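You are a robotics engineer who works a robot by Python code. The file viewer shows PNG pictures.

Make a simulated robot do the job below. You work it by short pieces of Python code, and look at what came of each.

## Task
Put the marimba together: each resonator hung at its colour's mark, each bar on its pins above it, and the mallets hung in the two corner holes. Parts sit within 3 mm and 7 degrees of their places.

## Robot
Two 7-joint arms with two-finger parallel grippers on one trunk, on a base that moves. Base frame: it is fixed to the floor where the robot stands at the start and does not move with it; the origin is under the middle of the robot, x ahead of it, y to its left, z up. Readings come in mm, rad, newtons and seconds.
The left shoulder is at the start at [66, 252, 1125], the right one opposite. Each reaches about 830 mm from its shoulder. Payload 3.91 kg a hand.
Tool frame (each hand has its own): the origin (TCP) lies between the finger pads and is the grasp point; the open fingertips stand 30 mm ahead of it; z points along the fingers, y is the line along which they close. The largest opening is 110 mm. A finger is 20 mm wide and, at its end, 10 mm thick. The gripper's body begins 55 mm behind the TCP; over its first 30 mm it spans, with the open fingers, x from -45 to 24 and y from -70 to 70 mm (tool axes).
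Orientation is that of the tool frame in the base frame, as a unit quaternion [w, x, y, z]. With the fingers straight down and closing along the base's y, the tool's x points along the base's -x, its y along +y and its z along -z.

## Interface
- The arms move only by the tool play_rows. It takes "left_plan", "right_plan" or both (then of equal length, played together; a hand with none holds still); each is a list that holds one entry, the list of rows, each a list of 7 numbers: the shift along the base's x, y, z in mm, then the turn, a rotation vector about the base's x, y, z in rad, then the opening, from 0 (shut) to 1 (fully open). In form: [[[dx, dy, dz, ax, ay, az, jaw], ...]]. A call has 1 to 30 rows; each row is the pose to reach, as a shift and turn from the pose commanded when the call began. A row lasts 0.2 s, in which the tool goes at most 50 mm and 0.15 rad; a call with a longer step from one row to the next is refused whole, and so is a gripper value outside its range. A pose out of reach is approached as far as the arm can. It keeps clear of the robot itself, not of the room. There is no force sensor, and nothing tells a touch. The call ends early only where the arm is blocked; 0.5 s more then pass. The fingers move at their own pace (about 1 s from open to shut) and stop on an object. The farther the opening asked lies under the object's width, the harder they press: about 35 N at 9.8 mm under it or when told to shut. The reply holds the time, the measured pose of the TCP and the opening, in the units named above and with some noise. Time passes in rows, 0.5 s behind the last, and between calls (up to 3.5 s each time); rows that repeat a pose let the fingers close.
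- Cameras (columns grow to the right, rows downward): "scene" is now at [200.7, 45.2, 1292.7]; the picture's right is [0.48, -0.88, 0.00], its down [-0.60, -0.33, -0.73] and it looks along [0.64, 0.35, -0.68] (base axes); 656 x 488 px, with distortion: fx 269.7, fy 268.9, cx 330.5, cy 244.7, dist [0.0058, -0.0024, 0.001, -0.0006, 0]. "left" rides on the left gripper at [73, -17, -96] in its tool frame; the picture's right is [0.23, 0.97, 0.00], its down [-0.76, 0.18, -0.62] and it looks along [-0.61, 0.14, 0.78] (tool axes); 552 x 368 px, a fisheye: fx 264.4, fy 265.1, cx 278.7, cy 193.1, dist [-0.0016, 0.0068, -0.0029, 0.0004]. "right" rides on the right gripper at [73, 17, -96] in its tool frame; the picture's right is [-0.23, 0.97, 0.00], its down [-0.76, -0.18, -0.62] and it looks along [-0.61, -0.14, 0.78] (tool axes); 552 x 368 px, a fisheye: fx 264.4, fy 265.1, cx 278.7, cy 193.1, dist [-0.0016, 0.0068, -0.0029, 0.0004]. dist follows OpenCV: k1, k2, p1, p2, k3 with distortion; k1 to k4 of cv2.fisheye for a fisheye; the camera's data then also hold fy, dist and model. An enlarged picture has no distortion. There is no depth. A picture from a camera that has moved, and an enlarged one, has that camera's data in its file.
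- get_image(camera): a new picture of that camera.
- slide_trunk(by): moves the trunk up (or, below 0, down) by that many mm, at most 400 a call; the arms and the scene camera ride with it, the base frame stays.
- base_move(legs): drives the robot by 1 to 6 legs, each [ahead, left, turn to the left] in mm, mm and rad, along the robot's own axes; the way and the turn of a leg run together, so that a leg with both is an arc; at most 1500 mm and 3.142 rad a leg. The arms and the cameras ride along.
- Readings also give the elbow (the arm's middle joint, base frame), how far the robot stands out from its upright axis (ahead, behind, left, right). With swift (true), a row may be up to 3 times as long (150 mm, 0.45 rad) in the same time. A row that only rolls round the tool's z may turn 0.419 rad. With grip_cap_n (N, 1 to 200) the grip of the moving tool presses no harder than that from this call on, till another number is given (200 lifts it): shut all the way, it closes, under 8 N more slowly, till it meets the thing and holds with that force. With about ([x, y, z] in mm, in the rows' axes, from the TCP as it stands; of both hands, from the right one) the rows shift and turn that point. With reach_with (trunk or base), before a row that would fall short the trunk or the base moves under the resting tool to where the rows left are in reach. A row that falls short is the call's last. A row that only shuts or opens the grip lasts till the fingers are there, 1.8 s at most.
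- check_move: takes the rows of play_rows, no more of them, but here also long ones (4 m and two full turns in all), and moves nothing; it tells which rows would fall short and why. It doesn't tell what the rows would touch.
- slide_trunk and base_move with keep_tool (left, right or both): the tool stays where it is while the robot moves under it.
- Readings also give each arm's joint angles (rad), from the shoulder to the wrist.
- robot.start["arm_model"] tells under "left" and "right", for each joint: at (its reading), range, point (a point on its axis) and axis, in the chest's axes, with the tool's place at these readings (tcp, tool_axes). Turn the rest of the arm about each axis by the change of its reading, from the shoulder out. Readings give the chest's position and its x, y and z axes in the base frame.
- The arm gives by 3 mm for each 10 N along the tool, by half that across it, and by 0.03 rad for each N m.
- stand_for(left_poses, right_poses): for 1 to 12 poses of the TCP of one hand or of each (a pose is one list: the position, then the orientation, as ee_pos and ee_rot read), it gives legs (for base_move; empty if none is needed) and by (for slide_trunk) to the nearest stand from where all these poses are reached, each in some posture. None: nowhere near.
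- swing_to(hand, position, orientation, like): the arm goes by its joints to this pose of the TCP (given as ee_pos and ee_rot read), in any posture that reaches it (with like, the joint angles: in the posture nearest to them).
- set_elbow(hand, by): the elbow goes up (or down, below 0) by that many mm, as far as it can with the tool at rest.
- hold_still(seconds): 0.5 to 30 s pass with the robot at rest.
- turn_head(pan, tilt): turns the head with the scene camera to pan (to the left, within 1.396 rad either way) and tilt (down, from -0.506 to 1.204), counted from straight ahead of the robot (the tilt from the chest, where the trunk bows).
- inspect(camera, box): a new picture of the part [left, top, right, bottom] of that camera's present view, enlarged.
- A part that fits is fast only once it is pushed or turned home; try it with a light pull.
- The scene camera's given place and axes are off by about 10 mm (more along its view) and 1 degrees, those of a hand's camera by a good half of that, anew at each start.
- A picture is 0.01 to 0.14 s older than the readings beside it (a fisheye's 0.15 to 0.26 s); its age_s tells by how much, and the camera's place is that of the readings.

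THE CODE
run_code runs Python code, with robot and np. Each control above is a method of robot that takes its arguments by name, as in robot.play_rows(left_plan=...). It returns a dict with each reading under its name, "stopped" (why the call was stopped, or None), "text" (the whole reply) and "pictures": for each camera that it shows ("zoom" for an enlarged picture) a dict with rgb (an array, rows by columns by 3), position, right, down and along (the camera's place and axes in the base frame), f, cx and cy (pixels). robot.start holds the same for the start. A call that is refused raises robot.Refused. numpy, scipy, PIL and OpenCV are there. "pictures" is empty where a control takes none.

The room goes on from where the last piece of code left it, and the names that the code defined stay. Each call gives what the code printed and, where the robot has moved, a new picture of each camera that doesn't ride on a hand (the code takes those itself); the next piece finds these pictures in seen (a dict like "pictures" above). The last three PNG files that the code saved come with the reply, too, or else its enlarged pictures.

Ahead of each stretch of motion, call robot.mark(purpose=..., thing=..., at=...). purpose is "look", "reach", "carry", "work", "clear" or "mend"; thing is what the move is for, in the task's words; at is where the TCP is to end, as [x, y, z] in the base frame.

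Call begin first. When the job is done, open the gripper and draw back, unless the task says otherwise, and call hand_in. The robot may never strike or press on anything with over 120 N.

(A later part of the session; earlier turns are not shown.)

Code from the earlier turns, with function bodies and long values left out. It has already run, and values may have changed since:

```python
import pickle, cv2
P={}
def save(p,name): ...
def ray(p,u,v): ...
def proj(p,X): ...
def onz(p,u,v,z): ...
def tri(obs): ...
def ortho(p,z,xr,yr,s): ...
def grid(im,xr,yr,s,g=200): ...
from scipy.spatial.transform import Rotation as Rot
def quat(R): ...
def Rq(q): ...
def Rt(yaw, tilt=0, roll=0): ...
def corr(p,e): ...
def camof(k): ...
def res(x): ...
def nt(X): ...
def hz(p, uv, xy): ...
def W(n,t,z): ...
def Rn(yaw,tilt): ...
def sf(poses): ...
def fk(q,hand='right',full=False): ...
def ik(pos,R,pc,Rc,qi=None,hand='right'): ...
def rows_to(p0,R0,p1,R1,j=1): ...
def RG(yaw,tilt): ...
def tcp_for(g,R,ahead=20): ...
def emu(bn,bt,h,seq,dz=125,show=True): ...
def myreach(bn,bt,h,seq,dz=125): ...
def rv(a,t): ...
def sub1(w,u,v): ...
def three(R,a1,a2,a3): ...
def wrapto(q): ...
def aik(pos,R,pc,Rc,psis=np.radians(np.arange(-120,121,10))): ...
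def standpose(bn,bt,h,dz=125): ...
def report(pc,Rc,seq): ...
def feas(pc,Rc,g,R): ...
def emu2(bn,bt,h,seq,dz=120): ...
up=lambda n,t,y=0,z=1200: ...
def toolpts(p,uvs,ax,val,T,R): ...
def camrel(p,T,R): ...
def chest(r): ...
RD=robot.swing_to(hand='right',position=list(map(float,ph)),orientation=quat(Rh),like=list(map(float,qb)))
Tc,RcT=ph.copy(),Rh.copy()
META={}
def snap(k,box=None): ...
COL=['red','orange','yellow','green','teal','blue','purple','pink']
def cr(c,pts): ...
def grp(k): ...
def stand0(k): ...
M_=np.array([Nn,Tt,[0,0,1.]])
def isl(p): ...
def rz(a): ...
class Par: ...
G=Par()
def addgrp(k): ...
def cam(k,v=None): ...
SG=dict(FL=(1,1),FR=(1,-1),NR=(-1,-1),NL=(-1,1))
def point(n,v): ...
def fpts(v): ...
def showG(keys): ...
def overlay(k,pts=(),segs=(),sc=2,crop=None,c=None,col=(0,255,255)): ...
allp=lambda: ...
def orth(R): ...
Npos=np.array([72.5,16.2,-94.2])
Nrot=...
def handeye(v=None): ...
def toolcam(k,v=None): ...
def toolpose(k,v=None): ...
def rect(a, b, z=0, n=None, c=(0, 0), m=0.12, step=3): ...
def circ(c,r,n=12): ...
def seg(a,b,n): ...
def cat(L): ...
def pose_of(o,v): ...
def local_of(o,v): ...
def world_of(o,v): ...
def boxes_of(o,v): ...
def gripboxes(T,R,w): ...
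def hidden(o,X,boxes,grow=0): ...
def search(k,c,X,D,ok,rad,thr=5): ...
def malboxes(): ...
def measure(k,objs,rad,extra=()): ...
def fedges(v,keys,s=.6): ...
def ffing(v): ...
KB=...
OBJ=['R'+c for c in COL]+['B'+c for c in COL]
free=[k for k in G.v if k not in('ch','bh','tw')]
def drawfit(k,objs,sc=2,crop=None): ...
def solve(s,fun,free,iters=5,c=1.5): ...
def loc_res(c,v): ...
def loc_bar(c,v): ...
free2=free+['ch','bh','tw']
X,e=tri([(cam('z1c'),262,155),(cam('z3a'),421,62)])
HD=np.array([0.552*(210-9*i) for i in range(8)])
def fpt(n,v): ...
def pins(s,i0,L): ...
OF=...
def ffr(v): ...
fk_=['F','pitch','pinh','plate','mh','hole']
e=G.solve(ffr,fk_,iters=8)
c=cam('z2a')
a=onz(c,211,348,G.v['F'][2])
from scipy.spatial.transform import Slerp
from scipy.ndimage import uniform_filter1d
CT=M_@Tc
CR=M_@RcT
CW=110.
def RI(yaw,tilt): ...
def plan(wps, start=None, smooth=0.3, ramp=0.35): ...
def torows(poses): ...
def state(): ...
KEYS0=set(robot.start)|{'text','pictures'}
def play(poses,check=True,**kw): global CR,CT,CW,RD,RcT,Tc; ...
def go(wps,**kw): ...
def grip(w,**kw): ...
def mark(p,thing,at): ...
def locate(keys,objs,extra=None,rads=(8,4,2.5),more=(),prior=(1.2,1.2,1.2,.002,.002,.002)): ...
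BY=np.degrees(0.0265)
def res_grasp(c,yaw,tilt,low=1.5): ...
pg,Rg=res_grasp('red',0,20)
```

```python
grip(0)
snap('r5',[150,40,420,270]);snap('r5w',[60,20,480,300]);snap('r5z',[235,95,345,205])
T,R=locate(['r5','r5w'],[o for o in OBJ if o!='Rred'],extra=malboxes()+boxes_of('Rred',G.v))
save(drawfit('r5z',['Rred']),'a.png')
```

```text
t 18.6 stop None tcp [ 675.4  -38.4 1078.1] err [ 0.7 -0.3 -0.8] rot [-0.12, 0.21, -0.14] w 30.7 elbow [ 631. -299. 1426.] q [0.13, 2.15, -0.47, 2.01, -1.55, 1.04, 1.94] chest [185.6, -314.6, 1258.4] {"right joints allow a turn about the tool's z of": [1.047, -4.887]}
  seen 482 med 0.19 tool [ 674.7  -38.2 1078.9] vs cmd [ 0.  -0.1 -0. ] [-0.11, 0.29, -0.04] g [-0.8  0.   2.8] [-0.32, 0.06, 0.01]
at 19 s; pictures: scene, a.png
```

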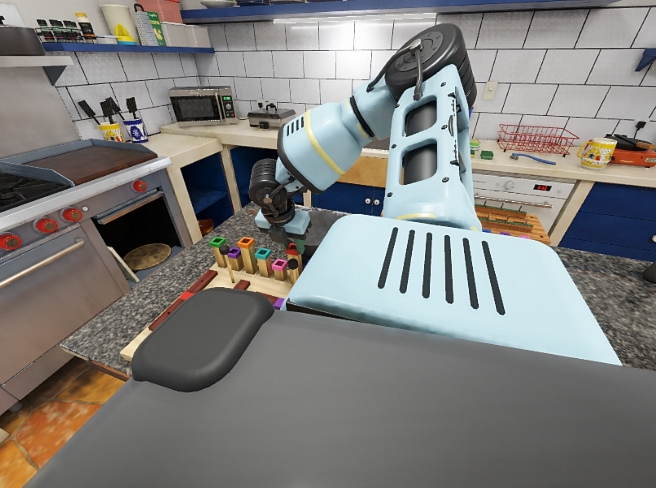

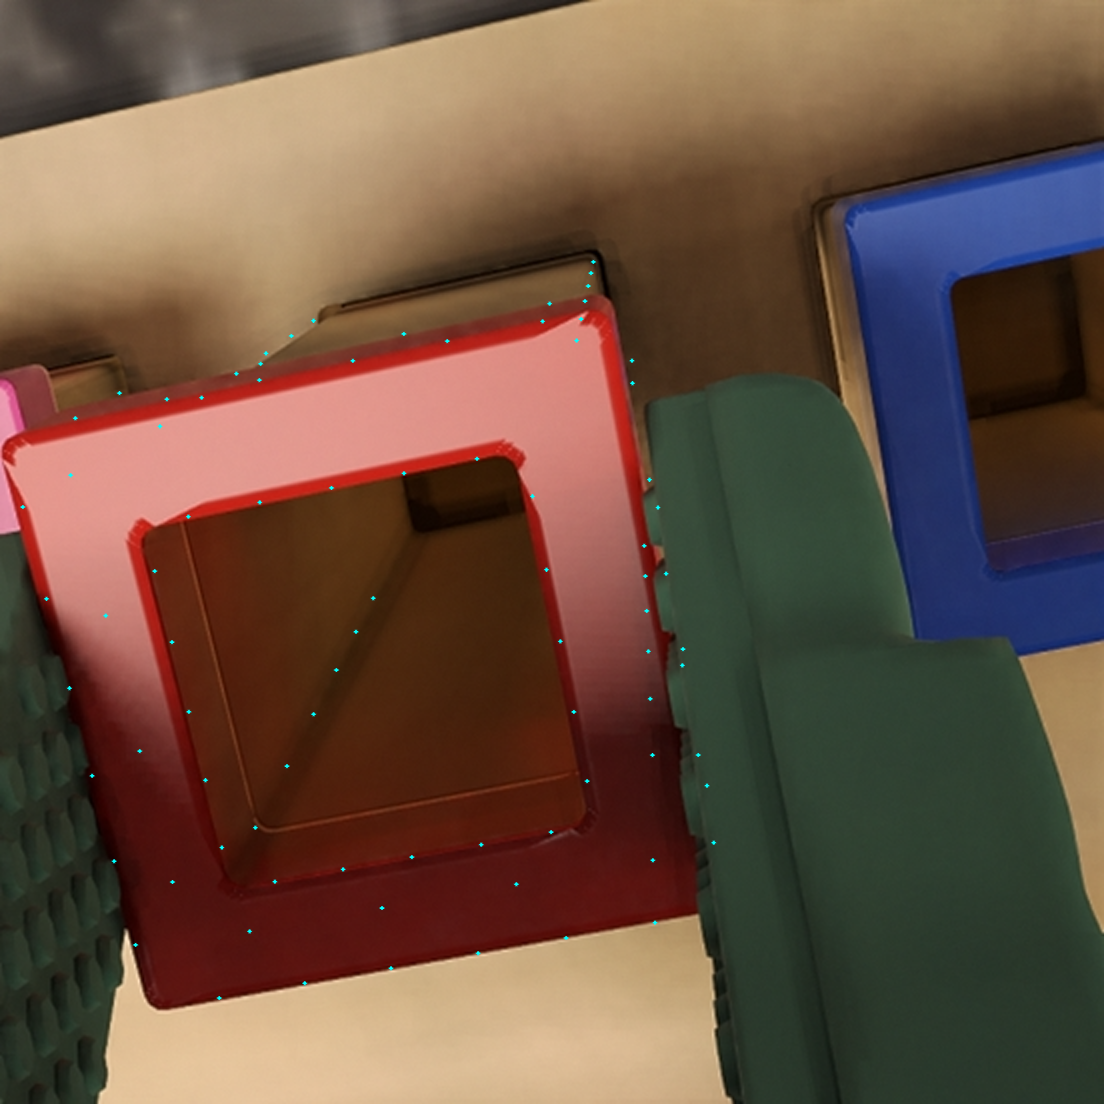

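```python
print(*camrel(P['r5'],np.array(RD['right_ee_pos']),Rq(RD['right_ee_rot'])),np.degrees(Rot.from_matrix(camrel(P['r5'],np.array(RD['right_ee_pos']),Rq(RD['right_ee_rot']))[1].T@Nrot).as_rotvec()).round(2).tolist())
HELD={}
def setheld(o,T,R):
    p,Ro=pose_of(o,G.v);HELD.update(o=o,p=R.T@(p-T),R=R.T@Ro)
setheld('Rred',T,R);print(HELD)
NS=[0]
def grp(k): return P[k].get('gid') or tuple(np.round(P[k]['position'],1))
def snap(k,box=None):
    p=dict(robot.get_image(camera='right')['pictures']['right'] if box is None else robot.inspect(camera='right',box=box)['pictures']['zoom'])
    Rr=Rq(RD['right_ee_rot']);p['given']={a:p[a] for a in('position','right','down','along')}
    p['position']=Tc+Rr@Npos;p['right'],p['down'],p['along']=(Rr@Nrot).T;p['gid']='t%.1f'%RD['t'];P[k]=p
    META[k]=dict(CT=CT.copy(),CR=CR.copy(),T=np.array(RD['right_ee_pos']),R=Rr,w=RD['right_width'],q=RD['right_joint angles'],t=RD['t'])
    return p
def plan2(wps,tail=True,**kw):
    ps=plan(wps,**kw)
    if tail:
        a,b=(ps[-2] if len(ps)>1 else (CT,CR,CW)),ps[-1];d=np.linalg.norm(b[0]-a[0]);s=min(.2,.8/max(d,1e-6))
        ps=ps[:-1]+[(b[0]+(a[0]-b[0])*s,b[1],b[2]),b]
    return ps
def go(wps,tail=True,**kw): play(plan2(wps,tail),**kw)
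def slot(c): return G.v['F'][:3]+rz(G.v['F'][3])@[0,(3.5-COL.index(c))*G.v['pitch'][0],0]
def tool_for(p,Ro):   # tool pose that puts the held thing at p,Ro
    R=Ro@HELD['R'].T;return p-R@HELD['p'],R
Rf=rz(G.v['F'][3]);s=slot('red');ph,Rh=tool_for(s+[0,0,160],Rf);print(s,ph)
mark('carry','red resonator',tool_for(s+[0,0,12],Rf)[0])
a=CT.copy()
go([(a+[0,0,25],None,None,70),(a+[4,0,125],None,None,200),(np.array([860,-175,1275]),Rh,None,230),(ph+[-15,8,30],Rh,None,200),(ph,Rh,None,90)])
snap('r6',[150,40,420,270]);snap('r6w',[60,20,480,300]);snap('r6z',[235,85,345,195])
save(P['r6'],'a.png');save(P['r6w'],'b.png');save(P['r6z'],'c.png')
```

```text
[ 73.8  17.1 -97.2] [[-0.2 -0.8 -0.6]
 [ 1.  -0.2 -0.1]
 [ 0.  -0.6  0.8]] [-0.23, 0.02, 0.1]
{'o': 'Rred', 'p': array([ 1.1, -0.1, 22.7]), 'R': array([[ 0.9,  0. ,  0.3],
       [ 0. , -1. ,  0. ],
       [ 0.3, -0. , -0.9]])}
[ 993.5 -272.2 1062.6] [ 984.8 -272.3 1243.5]
t 22.7 stop None tcp [ 985.3 -271.9 1243.3] err [ 0.5  0.4 -0.2] rot [-0.01, -0.06, 0.03] w 30.7 elbow [ 643. -403. 1388.] q [0.78, 2.12, -1.0, 0.89, -1.23, 1.33, 0.53] chest [185.6, -314.8, 1258.4] {"right joints allow a turn about the tool's z of": [2.618, -3.491]}
at 23 s; pictures: scene, a.png, b.png, c.png
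```

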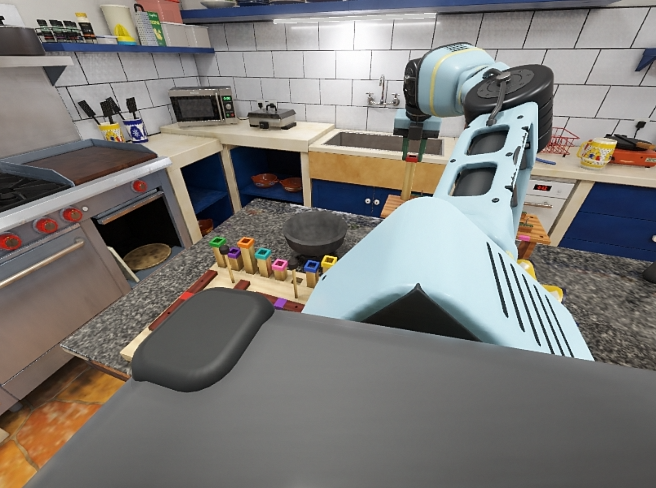

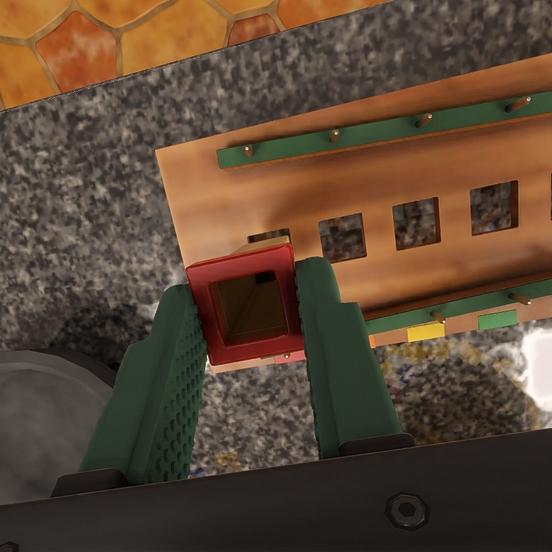

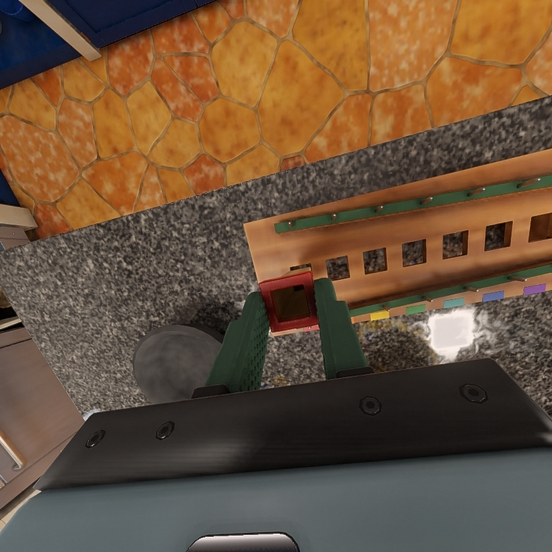

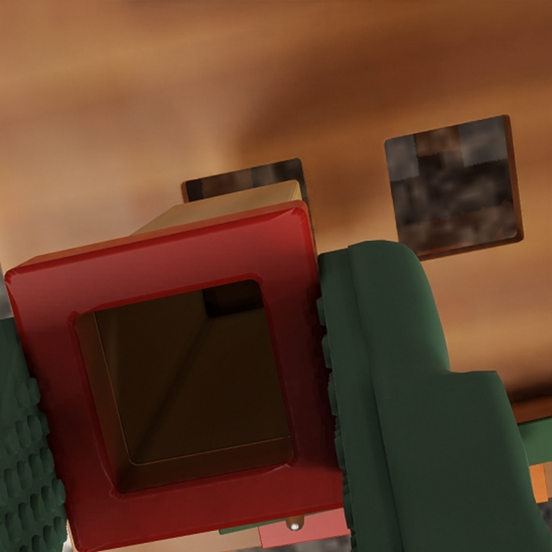

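```python
G.v['rail']=np.array([21.,10,20.]);G.add('hoff',np.zeros(16),np.full(16,1.5));G.v['plate']=np.array([74.5,219.5,-219.5])
def railx(y,v):  # half distance of the pins at lengthwise y
    return (HD[0]+(HD[7]-HD[0])*(3.5-y/v['pitch'][0])/7)/2
def loc_frame(v):
    p=v['pitch'][0];h=v['hole'][0];L=[];pl=v['plate'];rh,rw,re=v['rail'];ye=3.5*p+re
    for i in range(8): L.append(rect(h,h,0,(5,5),c=(v['hoff'][2*i],(3.5-i)*p+v['hoff'][2*i+1])))
    L.append(rect(2*pl[0],pl[1]-pl[2],0,(10,30),c=(0,(pl[1]+pl[2])/2),m=.03))
    for s in(1,-1):
        for e in(1,-1):
            for y0,y1 in[(ye,3.5*p+5)]+[((3.5-i)*p-8,(2.5-i)*p+8) for i in range(7)]+[(-3.5*p-5,-ye)]:
                L.append(seg([s*railx(y0,v)+e*rw/2,y0,rh],[s*railx(y1,v)+e*rw/2,y1,rh],3))
        for y in(ye,-ye): L.append(seg([s*railx(y,v)-rw/2,y,rh],[s*railx(y,v)+rw/2,y,rh],3))
        L.append(circ([s*v['mh'][0],v['mh'][1],0],v['mhr'][0]))
    return cat(L)
_po,_lo,_bo=pose_of,local_of,boxes_of
def pose_of(o,v): return (v['F'][:3],rz(v['F'][3])) if o=='F' else _po(o,v)
def local_of(o,v): return loc_frame(v) if o=='F' else _lo(o,v)
def boxes_of(o,v):
    if o!='F': return _bo(o,v)
    p,R=pose_of(o,v);rh,rw,re=v['rail'];ye=3.5*v['pitch'][0]+re;a=np.arctan2(railx(ye,v)-railx(-ye,v),2*ye)
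    return [(p+R@[s*railx(0,v),0,0],R@rz(-s*a),[-rw/2,-ye,0],[rw/2,ye,rh]) for s in(1,-1)]
G.add('tl',128)
def heldlocal(v):
    o=HELD['o']
    if o[0]=='R':
        i=COL.index(o[1:]);t=v['tw'][0]/2;l=v['tl'][0]-9*i
        return cat([rect(v['col'][0],v['col'][0],0,(8,8)),rect(v['cin'][0],v['cin'][0],0,(8,8)),rect(v['col'][0],v['col'][0],-v['ch'][0],(6,6)),rect(2*t,2*t,-l,(12,12))]+[seg([a*t,b*t,-l*.5],[a*t,b*t,-l],10) for a in(1,-1) for b in(1,-1)])
    return local_of(o,v)
def heldpose(v=None):
    d=(v or G.v).get('H',np.zeros(6));return HELD['p']+HELD['R']@d[:3],HELD['R']@Rot.from_rotvec(d[3:]).as_matrix()
def heldboxes(T=np.zeros(3),R=np.eye(3),grow=0):
    p,Ro=heldpose();o=HELD['o']
    if o[0]=='R':
        t=G.v['tw'][0]/2+grow;a=16+grow;return [(T+R@p,R@Ro,[-a,-a,-12],[a,a,0]),(T+R@p,R@Ro,[-t,-t,-(G.v['tl'][0]-9*COL.index(o[1:]))],[t,t,0])]
    return [(T+R@p,R@Ro,np.array(b[2])-grow,np.array(b[3])+grow) for b in boxes_of(o,G.v)]
def fitheld(keys,more=(),rads=(8,4,3),prior=(1,1,.4,.02,.02,.02)):
    G.v['H']=np.zeros(6);G.pri['H']=(np.zeros(6),np.array(prior))
    def hw(v): p,R=heldpose(v);X,D=heldlocal(v);return X@R.T+p,D@R.T
    for rad in rads:
        ms={}
        for k in keys:
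            c=toolcam(k);X,D=hw(G.v);ms[k]=search(k,c,X,D,~hidden(c['position'],X,heldboxes()+gripboxes(np.zeros(3),np.eye(3),META[k]['w']+1.3),0),rad*max(1,P[k]['f']/900))
        def f(v):
            X=hw(v)[0];return np.concatenate([((proj(toolcam(k,v),X[m_[0]])-m_[1])*m_[2]).sum(1) for k,m_ in ms.items()])
        e=G.solve(f,['H']+list(more),iters=2)
    print('  held',len(e),'med',round(float(np.median(np.abs(e))),2),'shift',G.v['H'][:3],'deg',np.degrees(G.v['H'][3:]).round(2).tolist(),'sd',G.sd['H'][:3].round(2).tolist(),np.degrees(G.sd['H'][3:]).round(2).tolist())
    HELD['p'],HELD['R']=heldpose();G.v['H']=np.zeros(6)
    return lambda k,sc=2: overlay(k,hw(G.v)[0],sc=sc,c=toolcam(k))
snap('r6a',[200,60,420,200]);snap('r6b',[330,30,520,200])
KF=['r6','r6w','r6z','r6a','r6b']
addgrp('r6');g=('g',grp('r6'))
for rad in[10,5,3]:
    for k in KF: measure(k,['F'],rad*max(1,P[k]['f']/900),heldboxes(*toolpose(k),1))
    e=G.solve(lambda v:np.r_[fedges(v,KF,1.),ffr(v)*.5],[g,'F','pitch','plate','hole','rail','mh','pinh'],iters=2)
showG([g,'F','pitch','plate','hole','rail','mh','pinh']);print([ (k,len(fedges(G.v,[k])),np.median(np.abs(fedges(G.v,[k],1))).round(2)) for k in KF])
dr=fitheld(['r6z','r6'],more=['tl']);print(G.v['tl'],HELD)
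save(drawfit('r6a',['F']),'a.png');save(drawfit('r6b',['F']),'b.png');save(dr('r6z'),'c.png')
```

```text
('g', 't22.7') [0.7712, -0.2652, 1.0852, -0.0006, -0.0004, -0.002] +- [0.2926, 0.7765, 0.3499, 0.0015, 0.0009, 0.0012]
F [994.211, -433.2366, 1062.2201, -0.0041] +- [0.7812, 0.3577, 0.379, 0.0013]
pitch [45.9336] +- [0.0581]
plate [75.0558, 219.8184, -219.7292] +- [0.0985, 0.2883, 0.4708]
hole [27.5183] +- [0.063]
rail [19.684, 9.8778, 19.232] +- [0.2984, 0.0807, 0.2057]
mh [54.9385, -202.9813] +- [0.3035, 0.3561]
pinh [41.1798] +- [0.2674]
[('r6', 134, np.float64(0.12)), ('r6w', 229, np.float64(0.19)), ('r6z', 23, np.float64(0.29)), ('r6a', 133, np.float64(0.15)), ('r6b', 262, np.float64(0.18))]
  held 172 med 0.39 shift [-0.   0.   0.2] deg [-0.79, -0.02, 0.41] sd [0.03, 0.04, 0.15] [0.08, 0.06, 0.13]
[118.] {'o': 'Rred', 'p': array([ 1.2, -0.1, 22.4]), 'R': array([[ 0.9, -0. ,  0.3],
       [-0. , -1. , -0. ],
       [ 0.3,  0. , -0.9]])}
at 23 s; pictures: a.png, b.png, c.png
```

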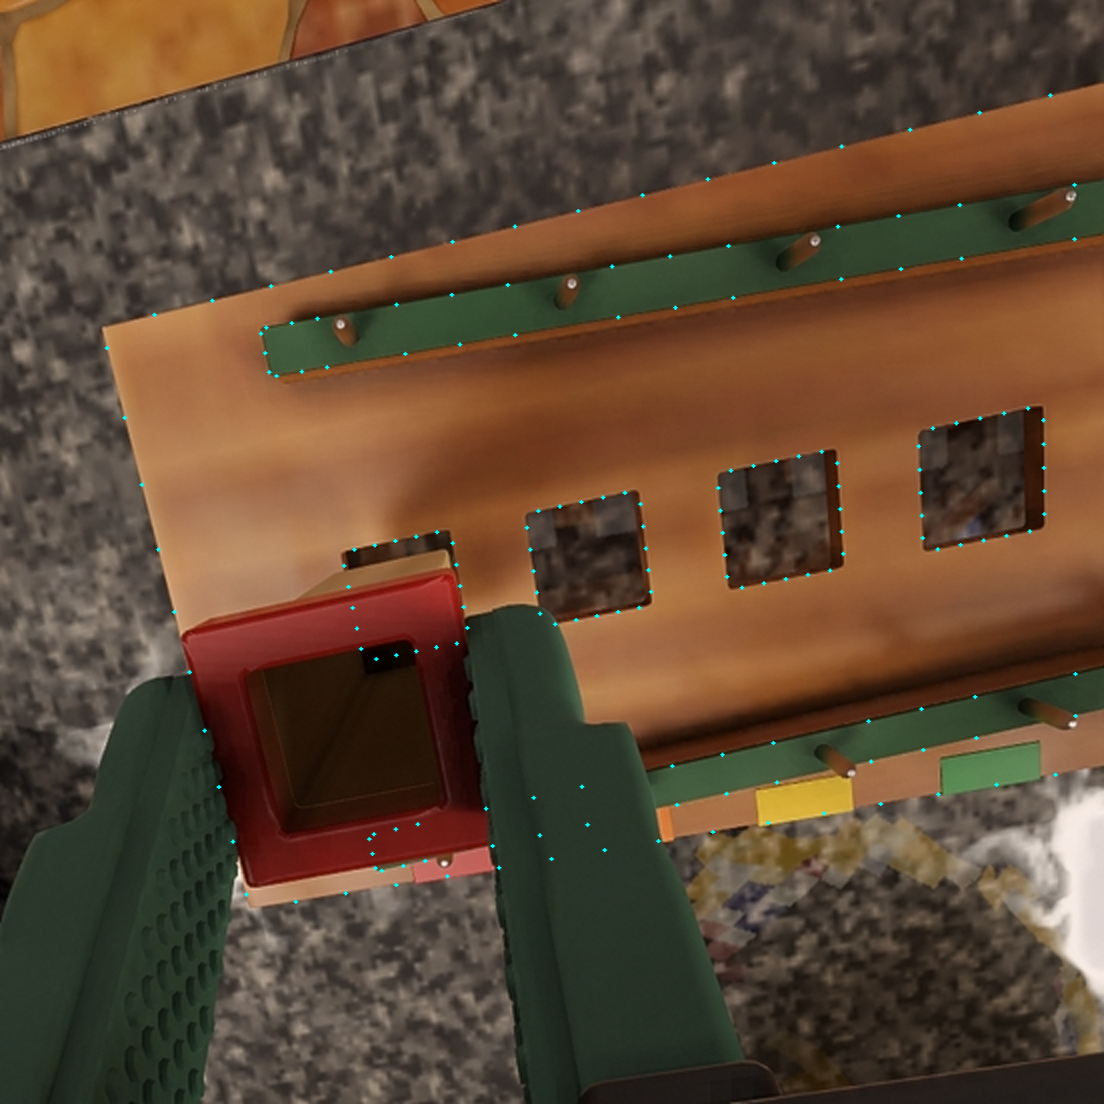

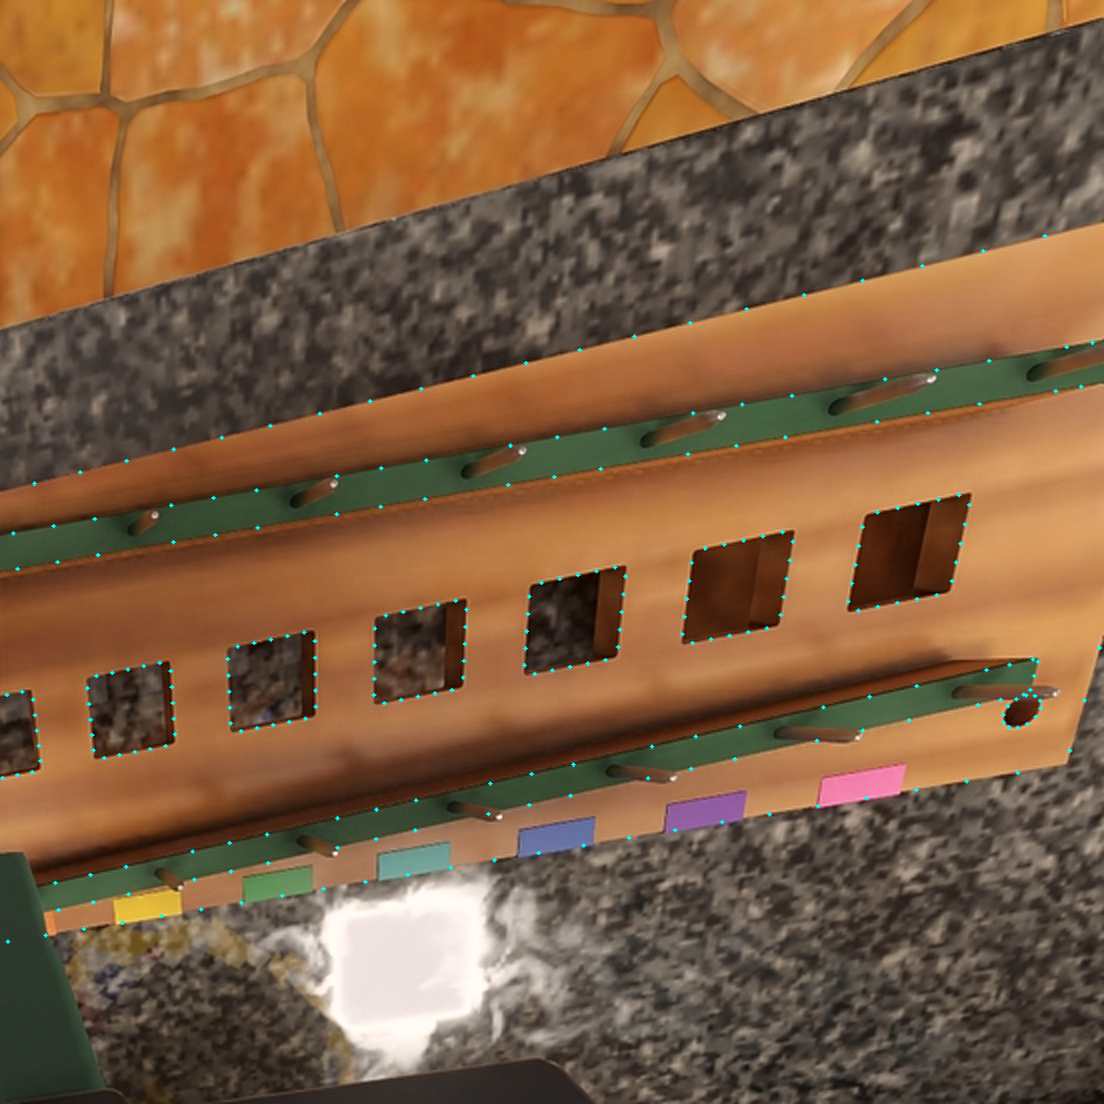

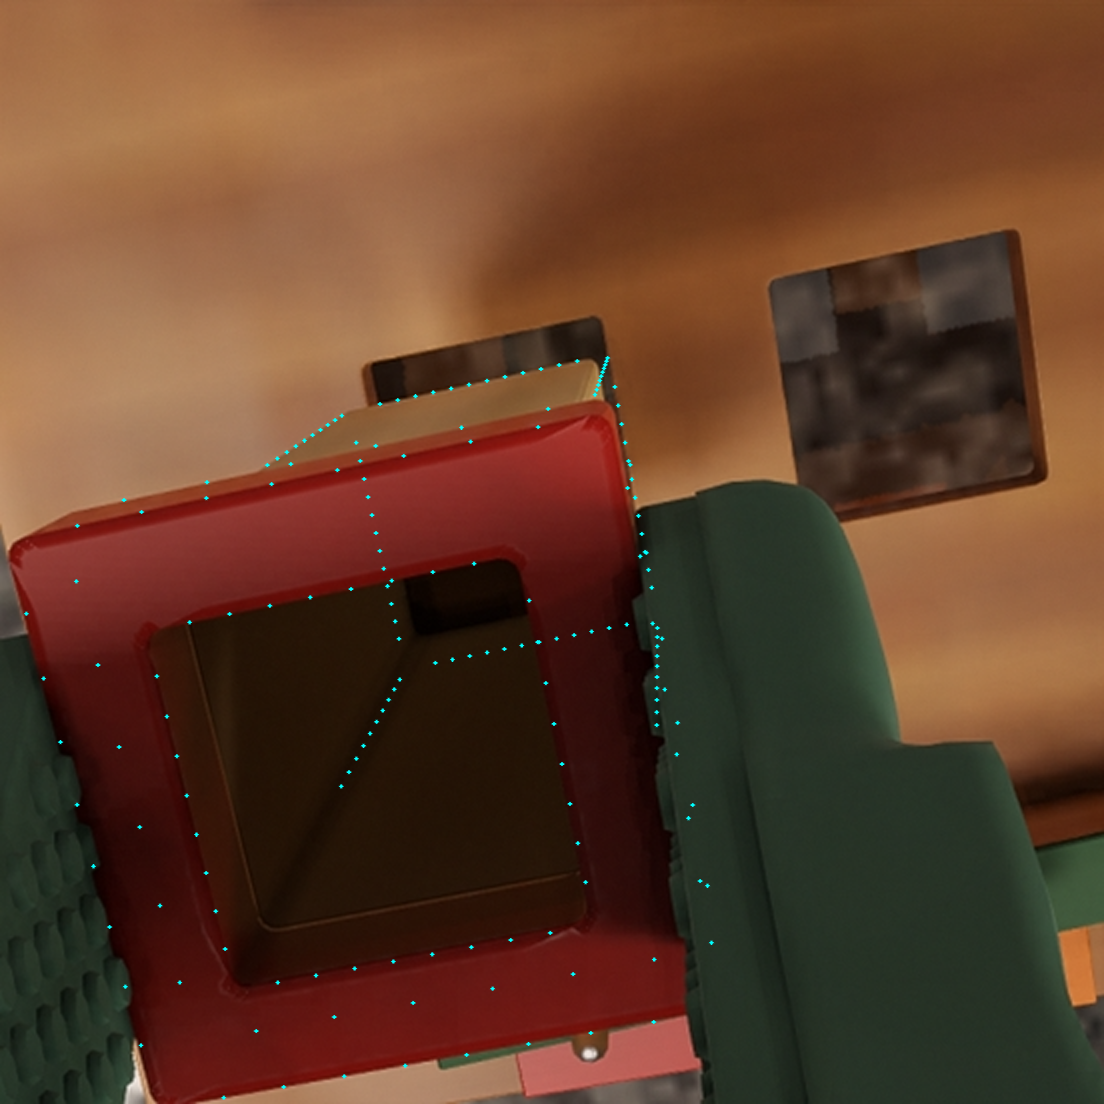

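```python
snap('r6y',[235,95,345,205]);snap('r6x',[255,103,310,150])
print(P['r6x']['f'],P['r6y']['f'],P['r6y']['cx'],P['r6y']['cy'],P['r5z']['cx'],P['r5z']['cy'])
a=P['r5z']['rgb'][90:240,60:360];b=P['r6y']['rgb'][90:240,60:360]
save(cv2.resize(np.vstack([a,b]),None,fx=4,fy=4,interpolation=cv2.INTER_CUBIC),'a.png');save(dr('r6x'),'b.png')
P['z6']=robot.inspect(camera='scene',box=[370,120,450,220])['pictures']['zoom'];save(P['z6'],'c.png')
```

```text
2059.2 1242.8 217.5 494.0 217.5 494.0
at 23 s; pictures: a.png, b.png, c.png
```

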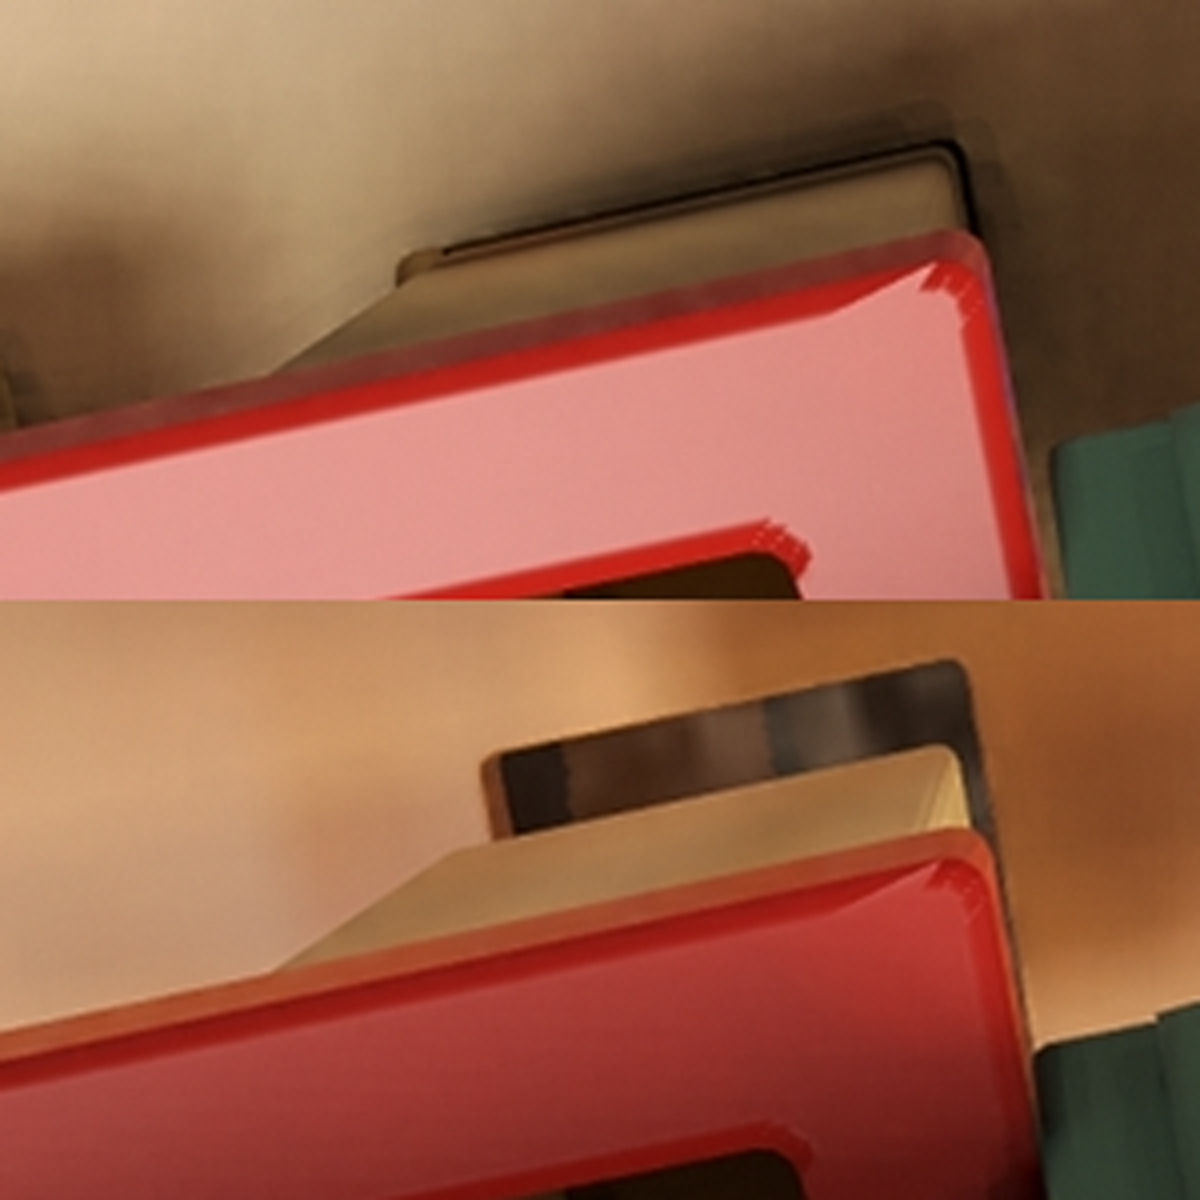

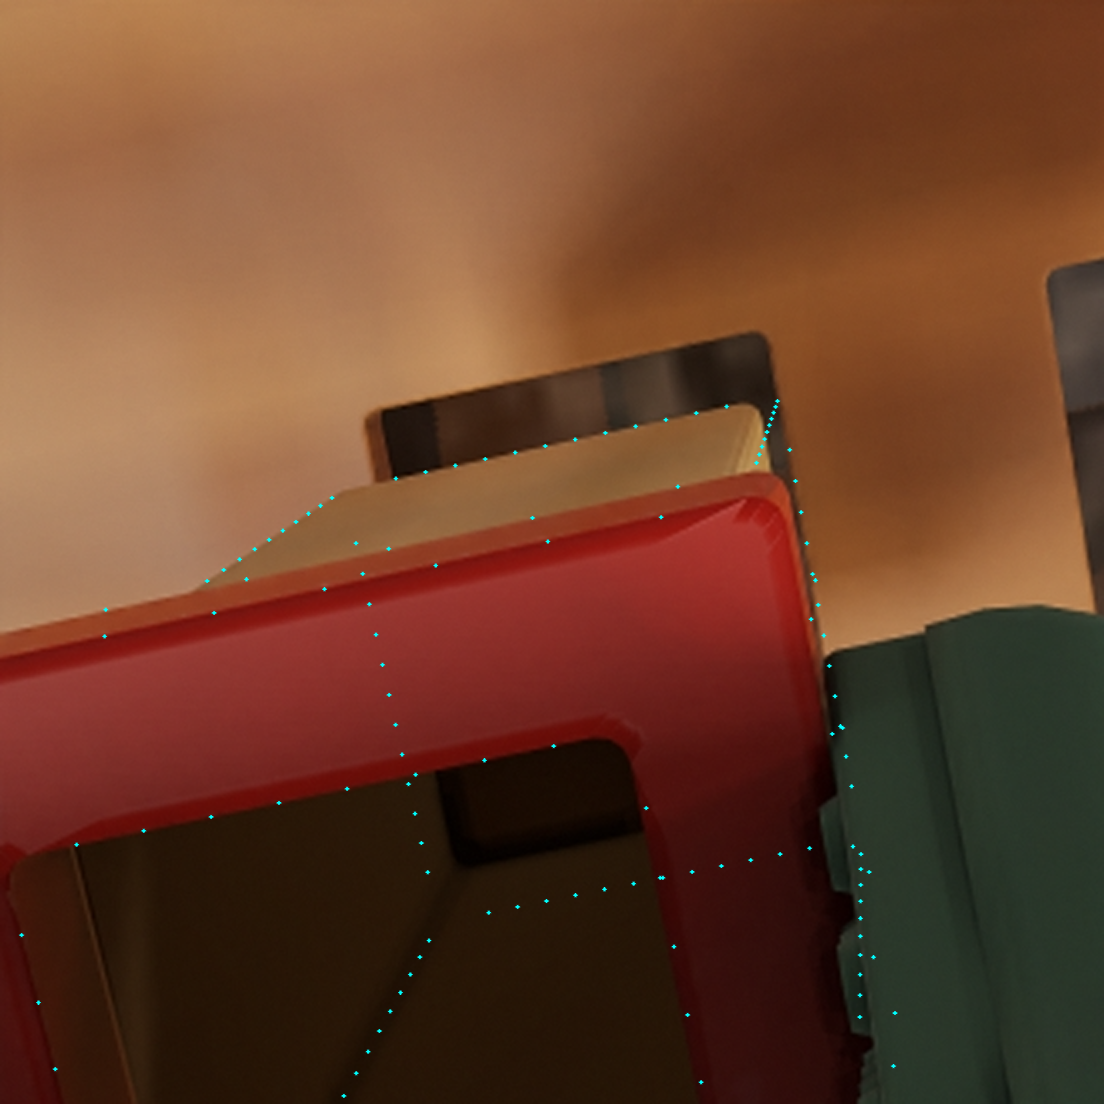

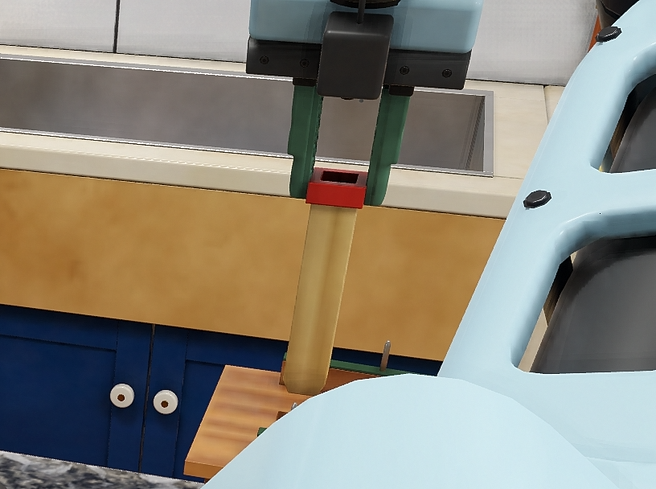

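```python
setheld('Rred',*toolpose('r5'));G.v['H']=np.zeros(6)
T,R=toolpose('r6');top=T+R@HELD['p'];Ro=R@HELD['R'];print(top,np.degrees(Rot.from_matrix(Ro).as_rotvec()).round(2).tolist(),slot('red'))
addgrp('z6');c=cam('z6')
for uv in[(333,206),(303,393),(303,381)]: print(hz(c,uv,top-[13,0,0])-top)
G.v['tl']=np.array([120.])
X,D=heldlocal(G.v);Xt=X@HELD['R'].T+HELD['p']
save(overlay('r6x',Xt,c=toolcam('r6x')),'a.png');save(overlay('z6',Xt@R.T+T,sc=2,crop=(200,130,450,450)),'b.png')
```

```text
[ 993.3 -272.8 1221.4] [0.05, -0.05, -0.06] [ 994.9 -272.5 1062.2]
[-13.   -0.3 -12.5]
[ -12.9   -1.5 -130.6]
[ -13.    -0.2 -122.5]
at 23 s; pictures: a.png, b.png
```

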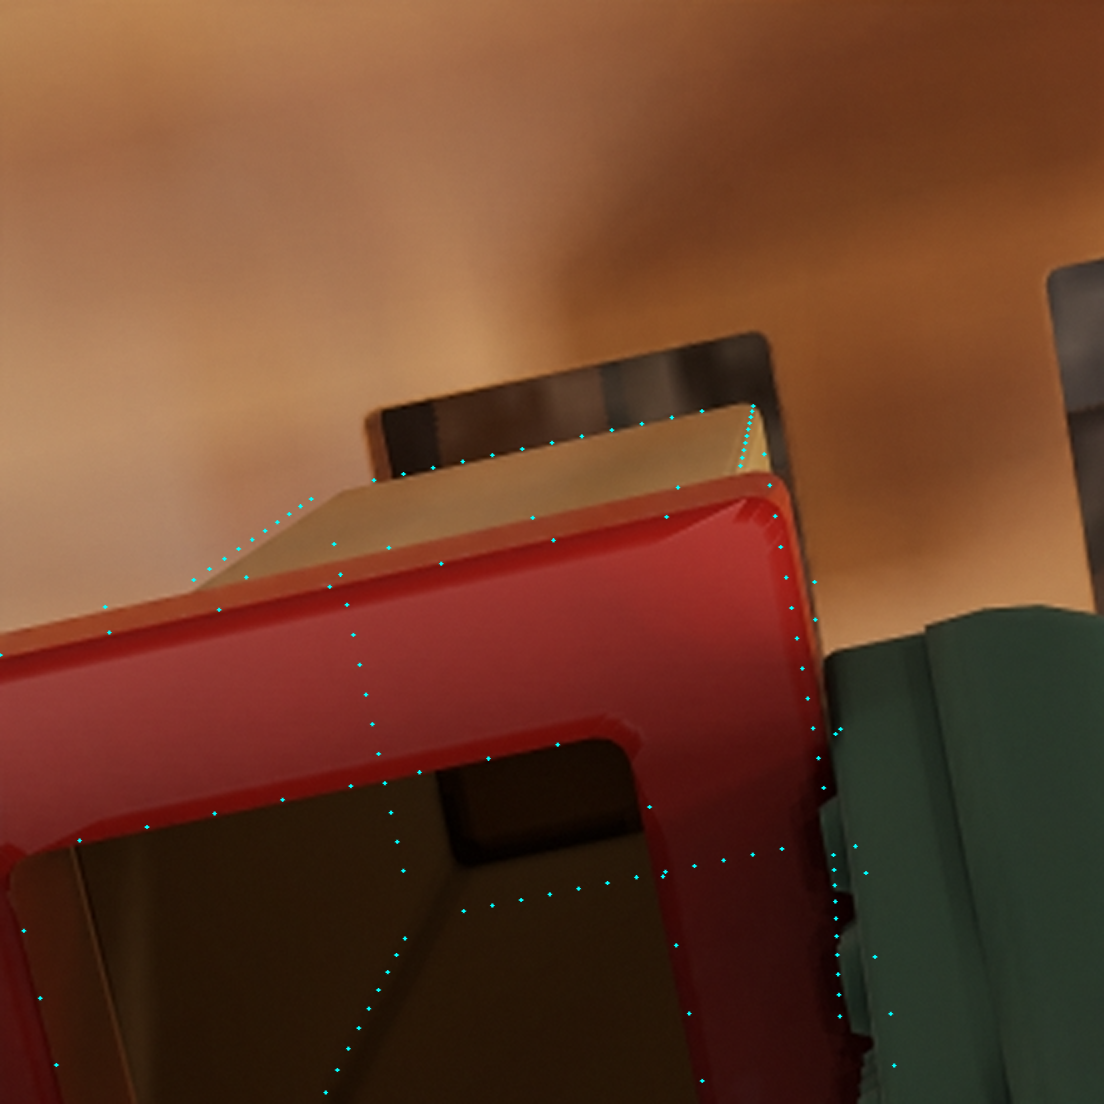

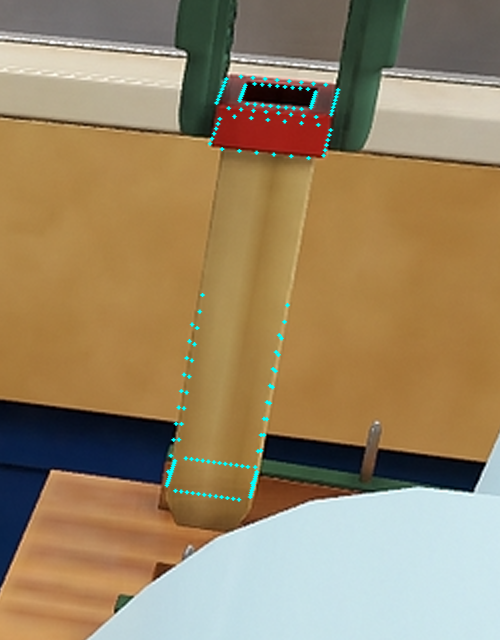

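```python
G.v['tl']=np.array([122.]);G.v['pitch']=np.array([45.97])
Rf=rz(G.v['F'][3]);pt,Rt_=tool_for(slot('red')+[0,0,12],Rf);off=CT-T;print(off)
dR=Rt_@R.T;Rcmd=dR@CR;pt=pt+off*[1,1,0.5]
z0=CT[2]-pt[2]
go([(pt+[0,0,z0-15],Rcmd,None,60),(pt+[0,0,z0-45],None,None,50),(pt+[0,0,12],None,None,110),(pt+[0,0,-.3],None,None,35)])
snap('r7',[150,40,420,270]);snap('r7w',[60,20,480,300]);snap('r7z',[235,95,345,205])
T,R=locate(['r7','r7w'],['F'],extra=heldboxes(CT,CR,1))
print('collar top rel slot',T+R@HELD['p']-slot('red'))
save(drawfit('r7',['F']),'a.png');save(overlay('r7z',Xt,c=toolcam('r7z')),'b.png')
```

```text
[0.3 0.6 1.1]
t 25.3 stop None tcp [ 987.1 -271.8 1096.3] err [ 0.7 -0.   0.9] rot [0.11, -0.23, 0.33] w 30.7 elbow [ 657. -409. 1343.] q [0.97, 2.04, -1.41, 1.06, -1.25, 1.01, 0.65] chest [185.2, -314.5, 1258.2] {"right joints allow a turn about the tool's z of": [2.443, -3.665]}
  seen 148 med 0.19 tool [ 985.9 -272.  1096.4] vs cmd [-0.6 -0.2  1. ] [0.04, -0.21, 0.27] g [ 0.1  0.8 -0.8] [-0.0, 0.05, 0.08]
collar top rel slot [-0.2  0.4 13.3]
at 25 s; pictures: scene, a.png, b.png
```

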